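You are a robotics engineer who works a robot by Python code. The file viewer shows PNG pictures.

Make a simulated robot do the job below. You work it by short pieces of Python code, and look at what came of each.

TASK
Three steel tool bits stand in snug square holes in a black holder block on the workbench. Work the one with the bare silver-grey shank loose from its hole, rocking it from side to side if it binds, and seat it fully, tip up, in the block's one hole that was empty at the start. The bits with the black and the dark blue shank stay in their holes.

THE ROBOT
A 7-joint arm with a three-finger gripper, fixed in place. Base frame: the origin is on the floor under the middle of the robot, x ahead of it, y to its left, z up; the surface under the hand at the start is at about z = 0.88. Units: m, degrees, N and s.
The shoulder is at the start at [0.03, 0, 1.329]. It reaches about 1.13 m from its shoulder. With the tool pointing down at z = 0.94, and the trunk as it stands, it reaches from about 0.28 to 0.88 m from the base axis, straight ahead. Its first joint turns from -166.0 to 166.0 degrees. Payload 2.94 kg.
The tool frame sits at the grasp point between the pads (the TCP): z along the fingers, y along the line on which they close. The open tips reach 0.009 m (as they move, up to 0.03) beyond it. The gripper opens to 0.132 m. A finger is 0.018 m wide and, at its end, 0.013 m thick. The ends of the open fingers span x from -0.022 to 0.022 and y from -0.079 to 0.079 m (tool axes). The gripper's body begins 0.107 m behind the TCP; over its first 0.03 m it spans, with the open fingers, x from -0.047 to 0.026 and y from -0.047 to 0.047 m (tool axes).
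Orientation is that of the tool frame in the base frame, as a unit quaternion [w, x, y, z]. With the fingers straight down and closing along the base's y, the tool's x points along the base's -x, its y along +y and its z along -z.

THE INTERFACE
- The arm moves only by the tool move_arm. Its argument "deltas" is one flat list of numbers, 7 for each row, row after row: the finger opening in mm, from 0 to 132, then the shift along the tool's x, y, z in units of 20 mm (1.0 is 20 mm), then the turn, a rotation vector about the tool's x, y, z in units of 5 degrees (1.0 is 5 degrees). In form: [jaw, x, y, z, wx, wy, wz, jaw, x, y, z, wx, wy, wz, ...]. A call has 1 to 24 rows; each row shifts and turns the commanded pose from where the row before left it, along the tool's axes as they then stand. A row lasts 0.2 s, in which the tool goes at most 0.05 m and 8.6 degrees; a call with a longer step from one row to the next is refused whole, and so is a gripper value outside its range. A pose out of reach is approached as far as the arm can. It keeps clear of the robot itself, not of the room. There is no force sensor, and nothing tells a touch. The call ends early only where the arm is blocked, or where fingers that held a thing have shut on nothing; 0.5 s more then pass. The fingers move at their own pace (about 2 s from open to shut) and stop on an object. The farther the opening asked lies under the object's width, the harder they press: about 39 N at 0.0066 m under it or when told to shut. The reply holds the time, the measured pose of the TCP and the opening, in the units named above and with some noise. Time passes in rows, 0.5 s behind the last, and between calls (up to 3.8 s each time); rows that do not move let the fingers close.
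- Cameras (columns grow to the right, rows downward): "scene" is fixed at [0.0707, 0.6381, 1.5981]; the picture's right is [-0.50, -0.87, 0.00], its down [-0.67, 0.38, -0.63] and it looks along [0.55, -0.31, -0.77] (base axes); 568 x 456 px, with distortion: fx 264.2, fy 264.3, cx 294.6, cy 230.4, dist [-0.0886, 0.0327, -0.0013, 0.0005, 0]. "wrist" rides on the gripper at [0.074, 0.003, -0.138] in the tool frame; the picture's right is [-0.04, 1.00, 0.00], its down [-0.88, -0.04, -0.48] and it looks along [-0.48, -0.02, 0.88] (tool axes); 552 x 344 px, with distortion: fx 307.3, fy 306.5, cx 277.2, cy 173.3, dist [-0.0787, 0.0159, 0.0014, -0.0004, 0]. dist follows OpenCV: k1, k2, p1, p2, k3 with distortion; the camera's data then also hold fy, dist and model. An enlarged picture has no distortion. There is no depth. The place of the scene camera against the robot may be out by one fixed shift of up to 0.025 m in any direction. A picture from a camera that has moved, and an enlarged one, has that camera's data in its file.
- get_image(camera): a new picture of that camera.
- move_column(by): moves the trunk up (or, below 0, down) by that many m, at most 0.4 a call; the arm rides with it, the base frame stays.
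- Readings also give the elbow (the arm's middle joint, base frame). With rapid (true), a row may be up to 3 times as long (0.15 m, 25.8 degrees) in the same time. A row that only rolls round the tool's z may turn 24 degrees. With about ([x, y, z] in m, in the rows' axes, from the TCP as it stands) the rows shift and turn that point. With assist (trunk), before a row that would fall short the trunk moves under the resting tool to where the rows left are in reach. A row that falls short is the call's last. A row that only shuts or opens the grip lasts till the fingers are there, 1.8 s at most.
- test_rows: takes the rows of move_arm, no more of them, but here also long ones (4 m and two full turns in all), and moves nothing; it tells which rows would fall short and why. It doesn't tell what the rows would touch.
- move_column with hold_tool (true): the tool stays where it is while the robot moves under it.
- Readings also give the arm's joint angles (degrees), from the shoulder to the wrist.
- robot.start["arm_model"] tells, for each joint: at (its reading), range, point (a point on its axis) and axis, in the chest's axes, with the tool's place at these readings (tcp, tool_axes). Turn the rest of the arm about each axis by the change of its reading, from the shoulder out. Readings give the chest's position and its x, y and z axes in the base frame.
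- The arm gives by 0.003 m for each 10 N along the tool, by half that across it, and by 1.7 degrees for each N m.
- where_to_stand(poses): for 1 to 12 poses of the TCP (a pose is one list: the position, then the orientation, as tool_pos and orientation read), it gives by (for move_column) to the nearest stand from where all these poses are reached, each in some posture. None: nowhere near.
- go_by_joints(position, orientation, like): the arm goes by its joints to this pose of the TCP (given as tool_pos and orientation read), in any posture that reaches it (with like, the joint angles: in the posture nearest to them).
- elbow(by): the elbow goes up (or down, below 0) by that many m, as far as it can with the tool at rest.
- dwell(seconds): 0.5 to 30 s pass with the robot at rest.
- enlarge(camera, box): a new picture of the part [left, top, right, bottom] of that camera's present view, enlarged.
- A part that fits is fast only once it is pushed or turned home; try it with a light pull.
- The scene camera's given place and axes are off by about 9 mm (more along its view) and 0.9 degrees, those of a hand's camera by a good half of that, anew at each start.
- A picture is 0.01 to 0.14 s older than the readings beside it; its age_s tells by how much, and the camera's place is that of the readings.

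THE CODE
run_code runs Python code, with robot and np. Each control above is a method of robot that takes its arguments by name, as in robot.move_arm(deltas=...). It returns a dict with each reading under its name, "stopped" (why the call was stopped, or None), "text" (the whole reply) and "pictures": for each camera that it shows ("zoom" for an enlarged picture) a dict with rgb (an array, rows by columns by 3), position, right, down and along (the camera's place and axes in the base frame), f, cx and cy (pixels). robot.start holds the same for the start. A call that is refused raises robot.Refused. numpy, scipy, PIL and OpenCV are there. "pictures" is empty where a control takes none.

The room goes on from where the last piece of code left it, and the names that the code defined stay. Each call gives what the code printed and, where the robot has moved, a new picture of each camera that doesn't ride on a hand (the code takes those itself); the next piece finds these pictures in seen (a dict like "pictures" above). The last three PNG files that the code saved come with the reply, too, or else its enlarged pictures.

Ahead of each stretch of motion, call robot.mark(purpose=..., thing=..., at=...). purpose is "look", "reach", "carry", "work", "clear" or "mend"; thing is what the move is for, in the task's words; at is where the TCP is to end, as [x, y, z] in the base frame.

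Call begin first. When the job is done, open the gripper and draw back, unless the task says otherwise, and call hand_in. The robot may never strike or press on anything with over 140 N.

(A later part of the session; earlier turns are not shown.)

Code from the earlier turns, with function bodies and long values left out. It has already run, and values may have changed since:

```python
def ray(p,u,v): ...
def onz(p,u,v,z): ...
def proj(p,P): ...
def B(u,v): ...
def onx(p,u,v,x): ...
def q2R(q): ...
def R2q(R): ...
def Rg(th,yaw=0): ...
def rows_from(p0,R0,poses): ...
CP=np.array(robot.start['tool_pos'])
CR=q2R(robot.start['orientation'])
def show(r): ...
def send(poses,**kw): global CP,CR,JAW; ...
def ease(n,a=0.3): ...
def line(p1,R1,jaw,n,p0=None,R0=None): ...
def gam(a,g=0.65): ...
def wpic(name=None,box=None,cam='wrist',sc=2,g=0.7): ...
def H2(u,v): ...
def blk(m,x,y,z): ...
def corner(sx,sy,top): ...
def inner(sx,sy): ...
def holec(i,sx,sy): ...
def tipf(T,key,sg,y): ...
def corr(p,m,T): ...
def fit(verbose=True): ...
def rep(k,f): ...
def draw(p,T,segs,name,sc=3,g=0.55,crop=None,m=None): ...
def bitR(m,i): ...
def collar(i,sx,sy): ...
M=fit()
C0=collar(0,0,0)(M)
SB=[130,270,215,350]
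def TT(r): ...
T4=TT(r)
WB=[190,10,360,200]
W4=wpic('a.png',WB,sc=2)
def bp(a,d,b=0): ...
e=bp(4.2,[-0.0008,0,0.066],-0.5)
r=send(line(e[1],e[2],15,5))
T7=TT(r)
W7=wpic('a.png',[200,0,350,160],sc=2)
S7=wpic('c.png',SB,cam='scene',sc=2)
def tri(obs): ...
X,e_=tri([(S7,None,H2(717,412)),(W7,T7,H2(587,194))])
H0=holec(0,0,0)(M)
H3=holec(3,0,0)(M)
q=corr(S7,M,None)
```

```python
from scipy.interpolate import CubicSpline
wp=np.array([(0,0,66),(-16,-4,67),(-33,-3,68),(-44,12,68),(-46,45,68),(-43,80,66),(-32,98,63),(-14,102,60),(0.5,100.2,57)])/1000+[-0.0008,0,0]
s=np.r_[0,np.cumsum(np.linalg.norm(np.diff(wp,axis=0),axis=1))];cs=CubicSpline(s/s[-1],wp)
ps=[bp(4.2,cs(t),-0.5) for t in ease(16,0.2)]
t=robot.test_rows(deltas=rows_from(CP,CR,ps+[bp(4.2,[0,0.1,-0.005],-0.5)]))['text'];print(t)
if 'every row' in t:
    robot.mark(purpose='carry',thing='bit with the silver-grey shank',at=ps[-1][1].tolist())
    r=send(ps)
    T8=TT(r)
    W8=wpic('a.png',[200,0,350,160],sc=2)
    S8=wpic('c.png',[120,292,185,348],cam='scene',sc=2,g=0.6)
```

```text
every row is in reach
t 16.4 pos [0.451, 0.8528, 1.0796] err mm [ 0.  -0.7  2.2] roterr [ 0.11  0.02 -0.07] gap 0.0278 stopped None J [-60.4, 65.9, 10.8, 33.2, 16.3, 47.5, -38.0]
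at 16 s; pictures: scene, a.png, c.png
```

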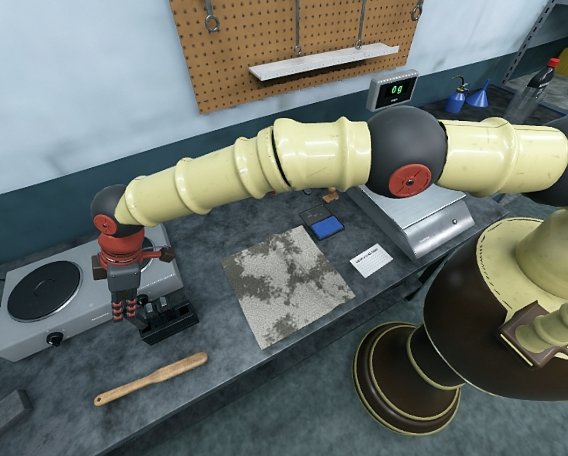

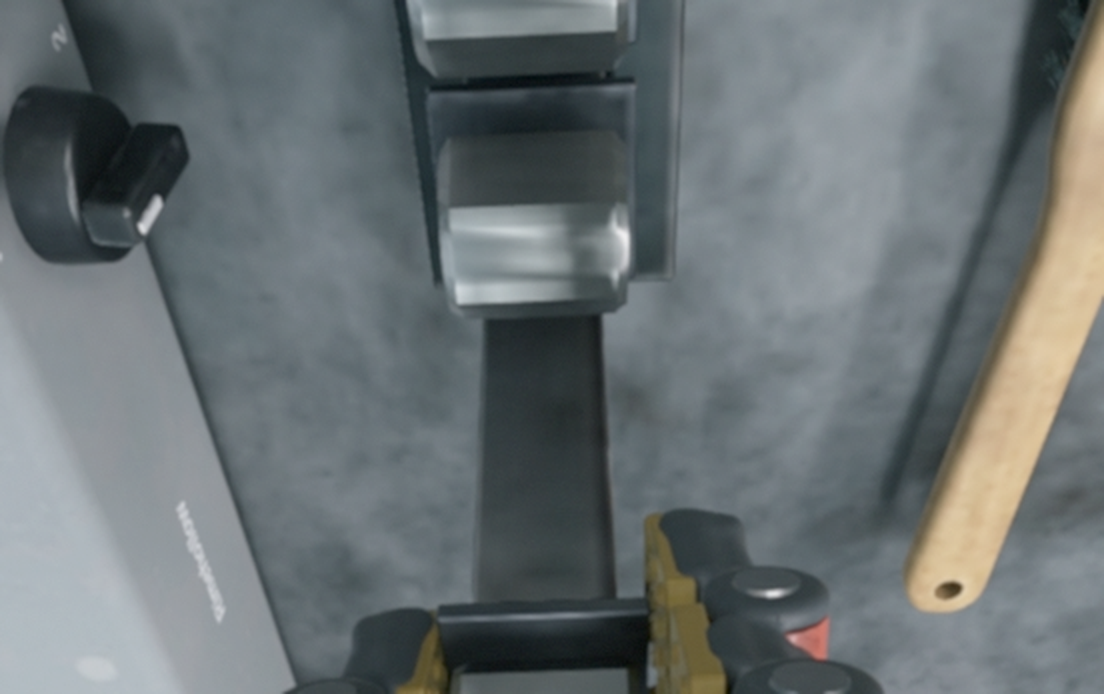

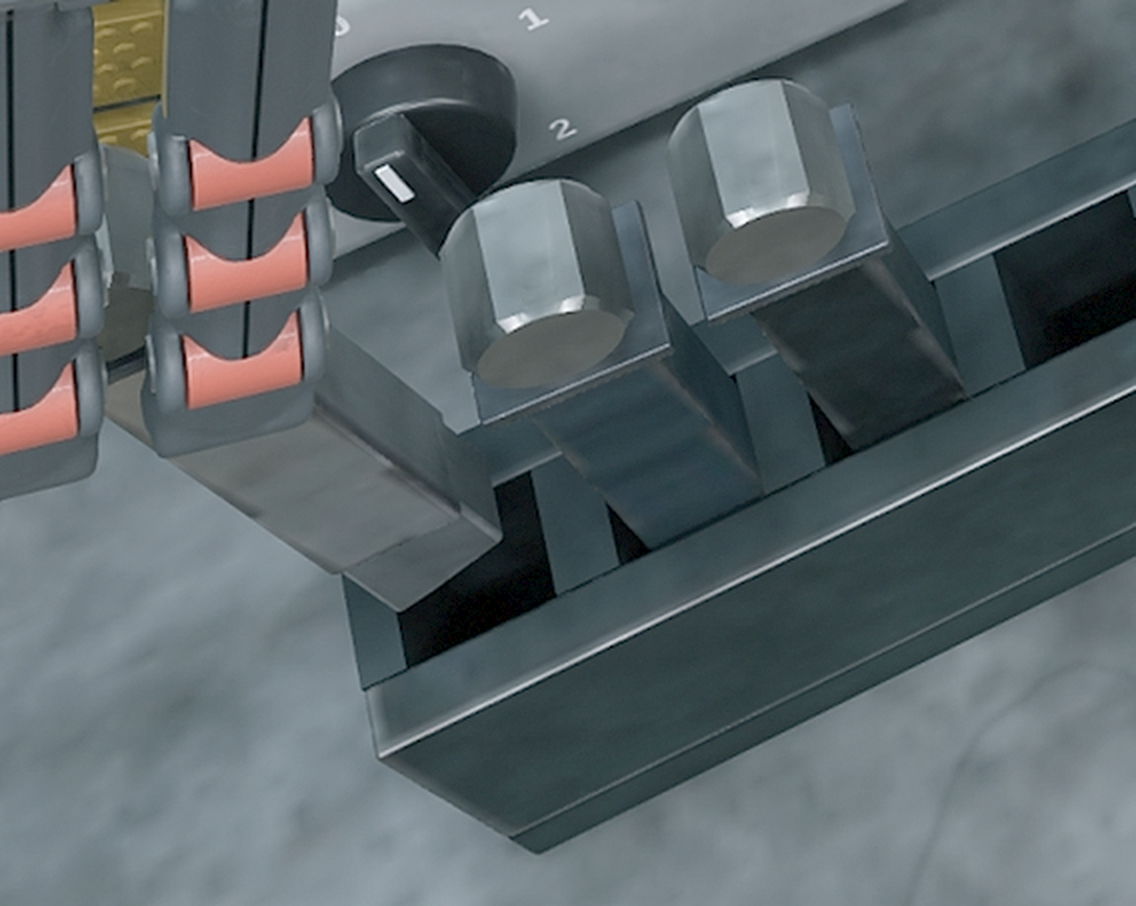

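```python
q=corr(S8,M,None);dz=T8[0][2]-T7[0][2]
for uv,z in [((400,613),0.01874),((503,538),0.02504)]:
    print((onz(q,*H2(*uv),H3[2]+z+dz)-H3)*1000)
ft=T7[1].T@(X-T7[0]);print('by kinematics',(T8[0]+T8[1]@ft-H3)*1000)
qw=corr(W8,M,T8)
print(proj(qw,[corner(1,1,1)(M),corner(-1,1,1)(M),collar(2,1,-1)(M),collar(2,-1,-1)(M)])*2+0.5)
print('foot edge centred would be at',proj(qw,[H3+[0,-0.0096,0.02504+dz]])*2+0.5,'is at 542.5,195.5')
```

```text
[-7.5892  8.2592  9.84  ]
[ -6.8261 -10.6375  16.14  ]
by kinematics [-5.8572 -9.7495 16.1554]
[[427.8111 287.8689]
 [666.1785 279.1091]
 [416.8557  93.1325]
 [628.273   85.0211]]
foot edge centred would be at [[539.8927 201.6758]] is at 542.5,195.5
at 16 s; pictures: none, as the robot has not moved
```

```python
D=np.array([-0.0003-0.0009,0.1002+0.0010,0])
ps=[bp(4.2,D+[0,0,z],-0.5) for z in (0.055,0.051,0.046,0.040,0.033,0.026,0.020,0.016)]
robot.mark(purpose='carry',thing='bit with the silver-grey shank',at=bp(4.2,D,-0.5)[1].tolist())
r=send(ps)
T9=TT(r)
W9=wpic('a.png',WB,sc=2)
SB2=[115,285,200,355]
S9=wpic('c.png',SB2,cam='scene',sc=2,g=0.6)
```

```text
t 19.1 pos [0.449, 0.8535, 1.0391] err mm [-1.1 -1.   2.7] roterr [0.02 0.08 0.03] gap 0.0278 stopped None J [-60.5, 69.3, 10.9, 31.7, 16.7, 45.8, -38.5]
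at 19 s; pictures: scene, a.png, c.png
```

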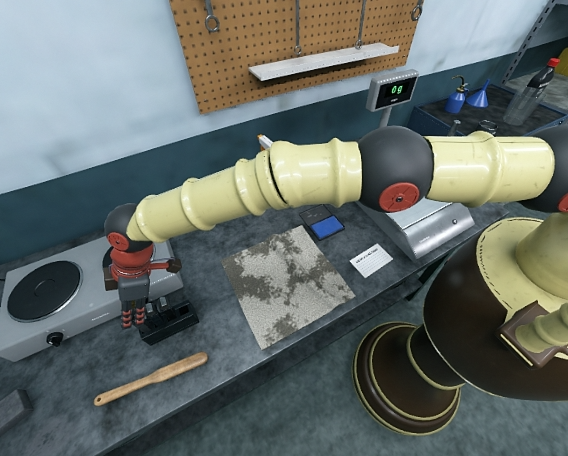

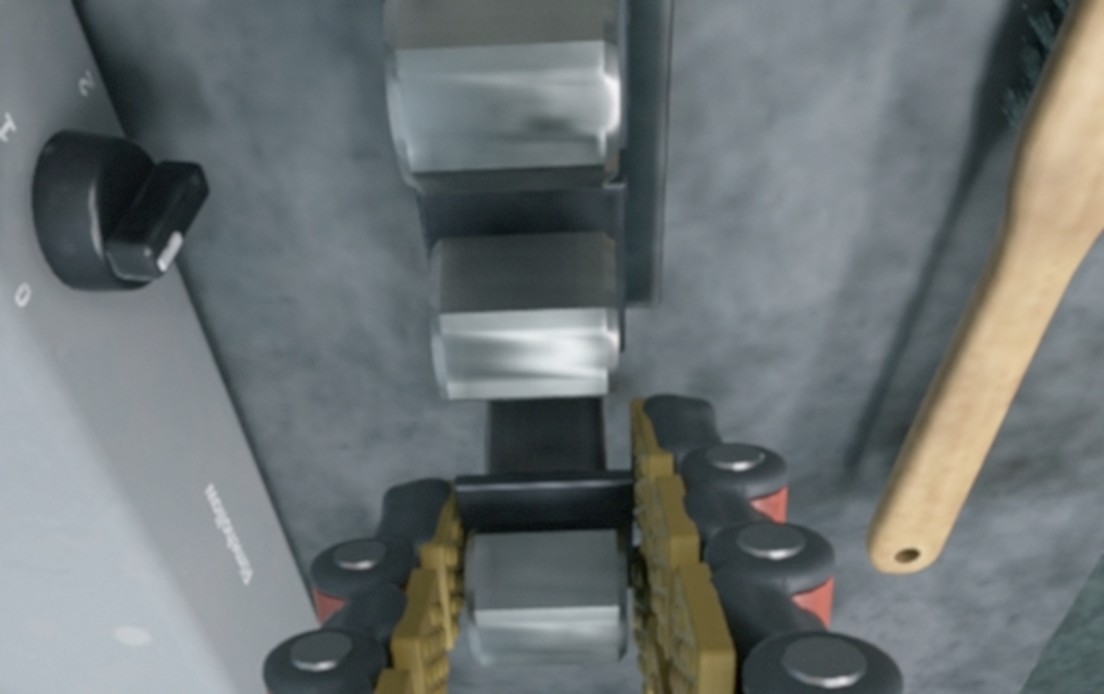

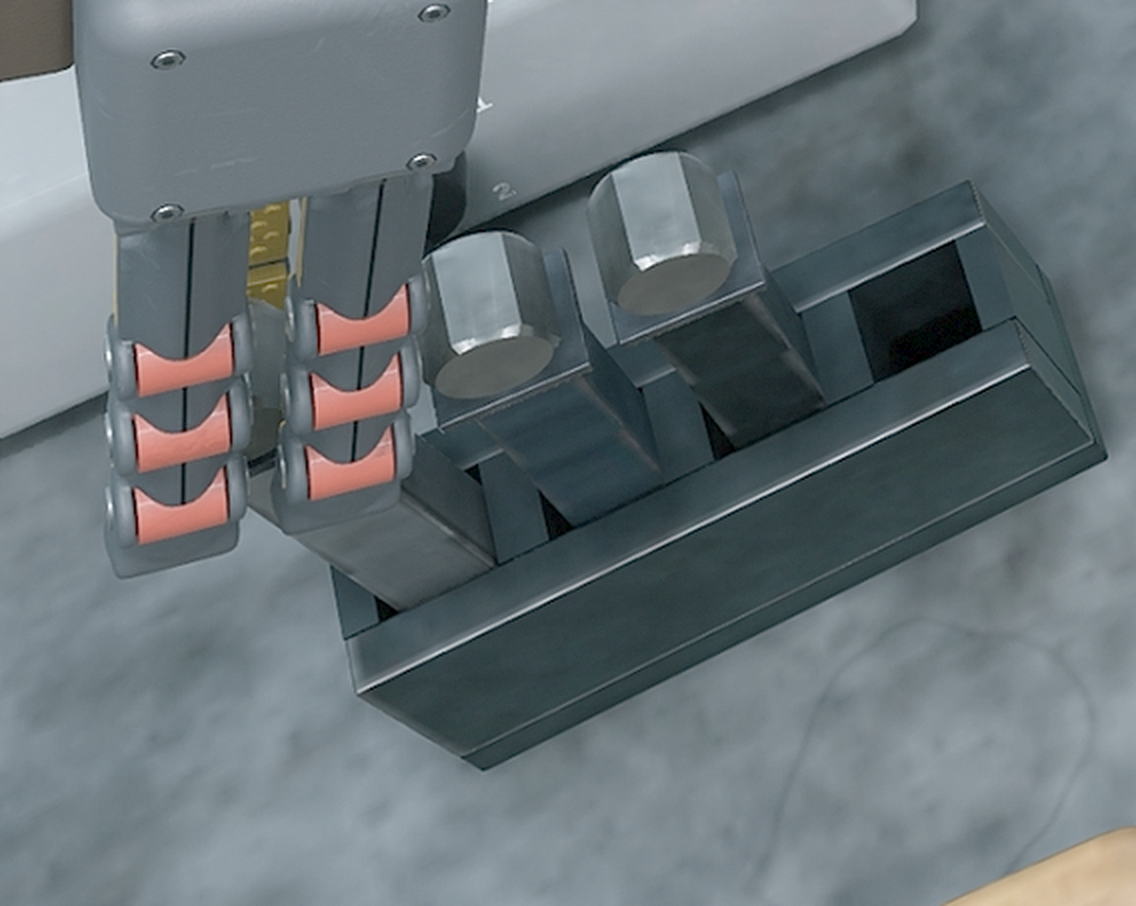

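```python
ps=[bp(4.2,D+[0.0002,0.0003,z],-0.5) for z in (0.012,0.007,0.002,-0.001,-0.0035,-0.005)]
robot.mark(purpose='work',thing='bit with the silver-grey shank',at=ps[-1][1].tolist())
r=send(ps)
T10=TT(r)
W10=wpic('a.png',WB,sc=2)
S10=wpic('c.png',SB2,cam='scene',sc=2,g=0.6)
c_in=T4[1].T@(C0-T4[0]);print('collar now',T10[0]+T10[1]@c_in,'at start',C0)
print(W4['position'],W9['position'],W10['position'])
```

```text
t 20.5 pos [0.45, 0.8531, 1.022] err mm [-0.3 -1.7  6.6] roterr [0.29 0.16 0.05] gap 0.0278 stopped None J [-60.5, 71.2, 10.7, 30.6, 17.1, 45.0, -39.0]
collar now [0.4505 0.8619 1.0027] at start [0.4505 0.7557 1.0014]
[0.4461 0.6123 1.1036] [0.4441 0.7276 1.1304] [0.4466 0.7268 1.1131]
at 21 s; pictures: scene, a.png, c.png
```

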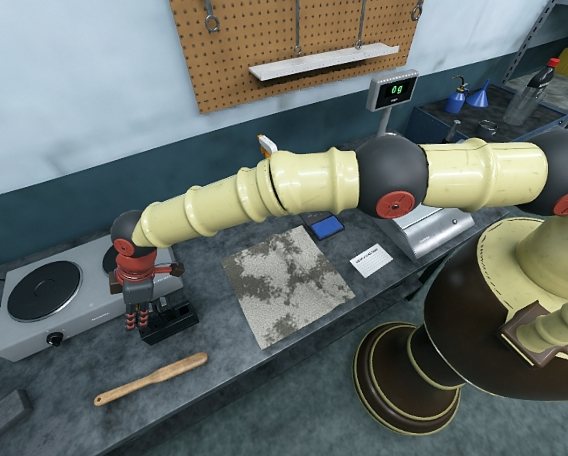

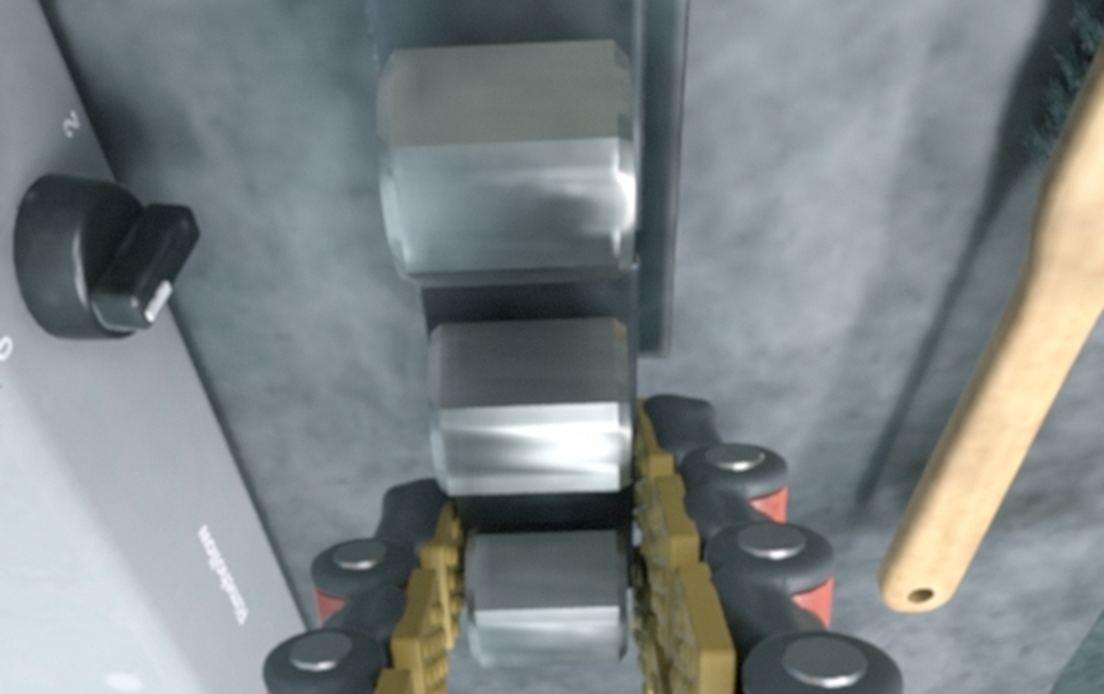

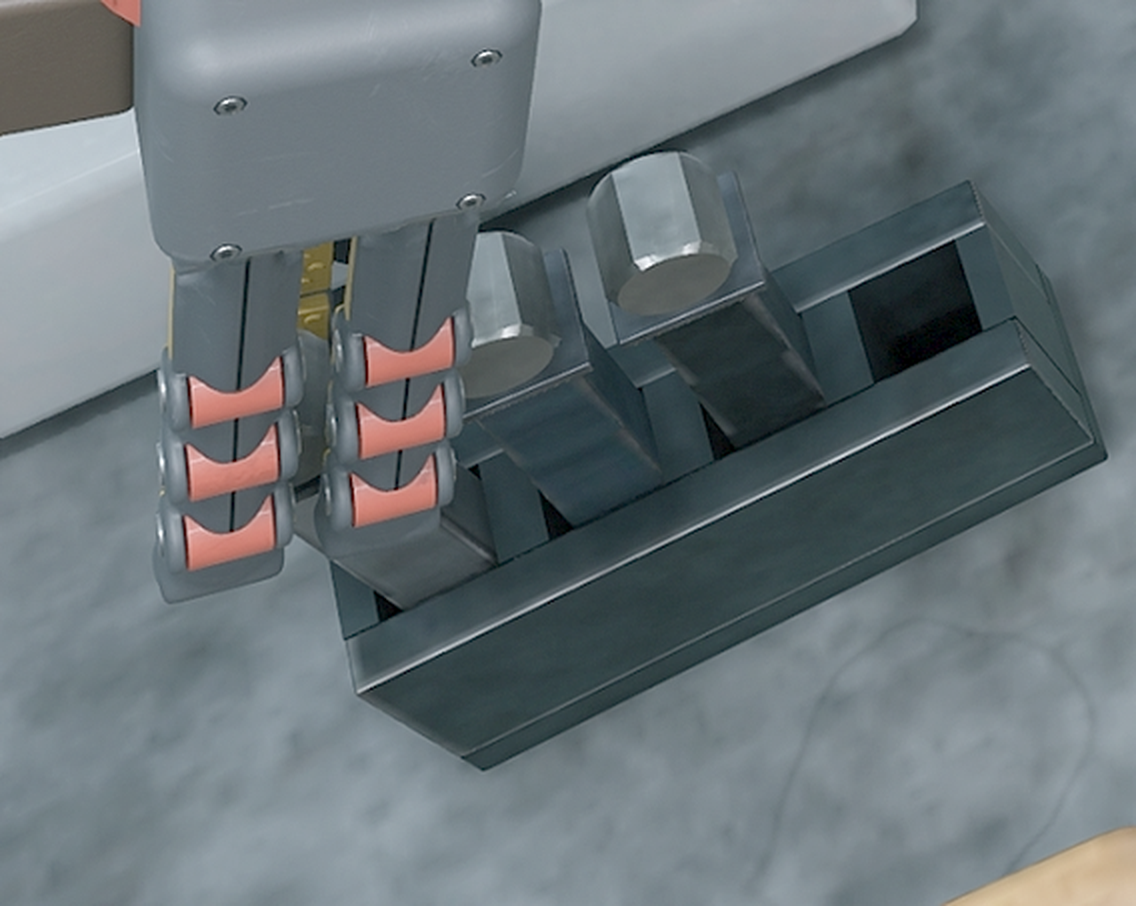

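```python
p1=CP+[0,-0.0005,0.0035];pe=p1-0.10*CR[:,2]+[0,0,0.025]
robot.mark(purpose='clear',thing='bit with the silver-grey shank',at=pe.tolist())
R_=CR.copy()
r=send([(15,p1,R_),(46,p1,R_)]+line(pe,R_,70,8,p0=p1,R0=R_))
T11=TT(r)
W11=wpic('a.png',WB,sc=2)
S11=wpic('c.png',SB2,cam='scene',sc=2,g=0.6)
```

```text
t 23.5 pos [0.4468, 0.8107, 1.1357] err mm [-2.4 -0.1  1.8] roterr [ 0.01 -0.08 -0.01] gap 0.0702 stopped None J [-59.1, 52.5, 16.2, 44.2, 17.5, 45.2, -40.5]
at 23 s; pictures: scene, a.png, c.png
```

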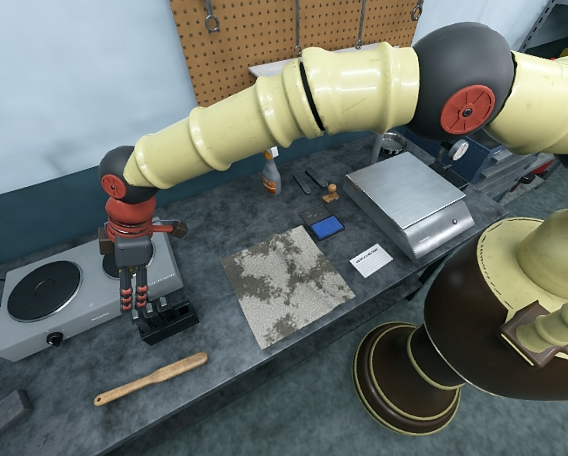

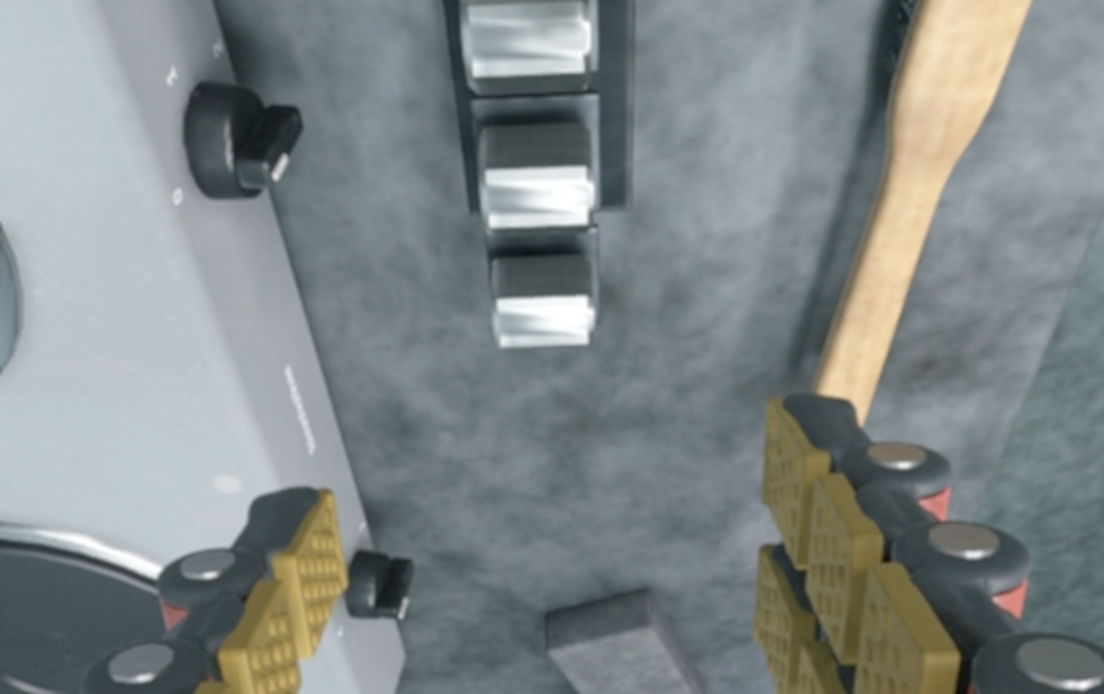

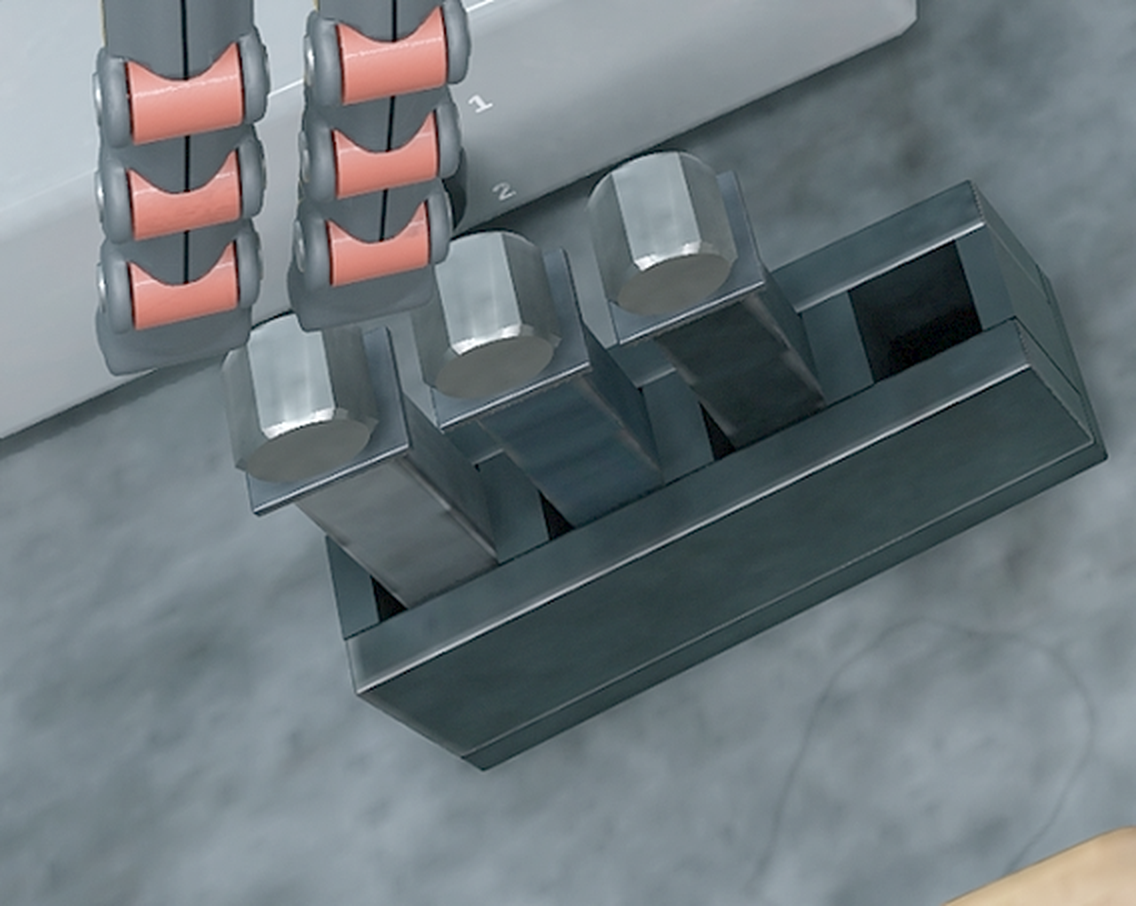

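```python
print('grey',tri([(S11,None,H2(411,446)),(W11,T11,H2(599,227))]))
print('blue',tri([(S11,None,H2(589,364)),(W11,T11,H2(599,95))]))
q=corr(S11,M,None)
for uv in [(411,446),(589,364),(765,281)]: print(onx(q,*H2(*uv),0.4367))
```

```text
grey (array([0.4353, 0.842 , 1.0043]), [0.28, 0.28])
blue (array([0.4349, 0.809 , 1.0043]), [0.24, 0.24])
[0.4367 0.8427 1.0017]
[0.4367 0.8097 1.001 ]
[0.4367 0.7757 1.001 ]
at 23 s; pictures: none, as the robot has not moved
```

Request:
hand_in()

```text
Handed in.
```

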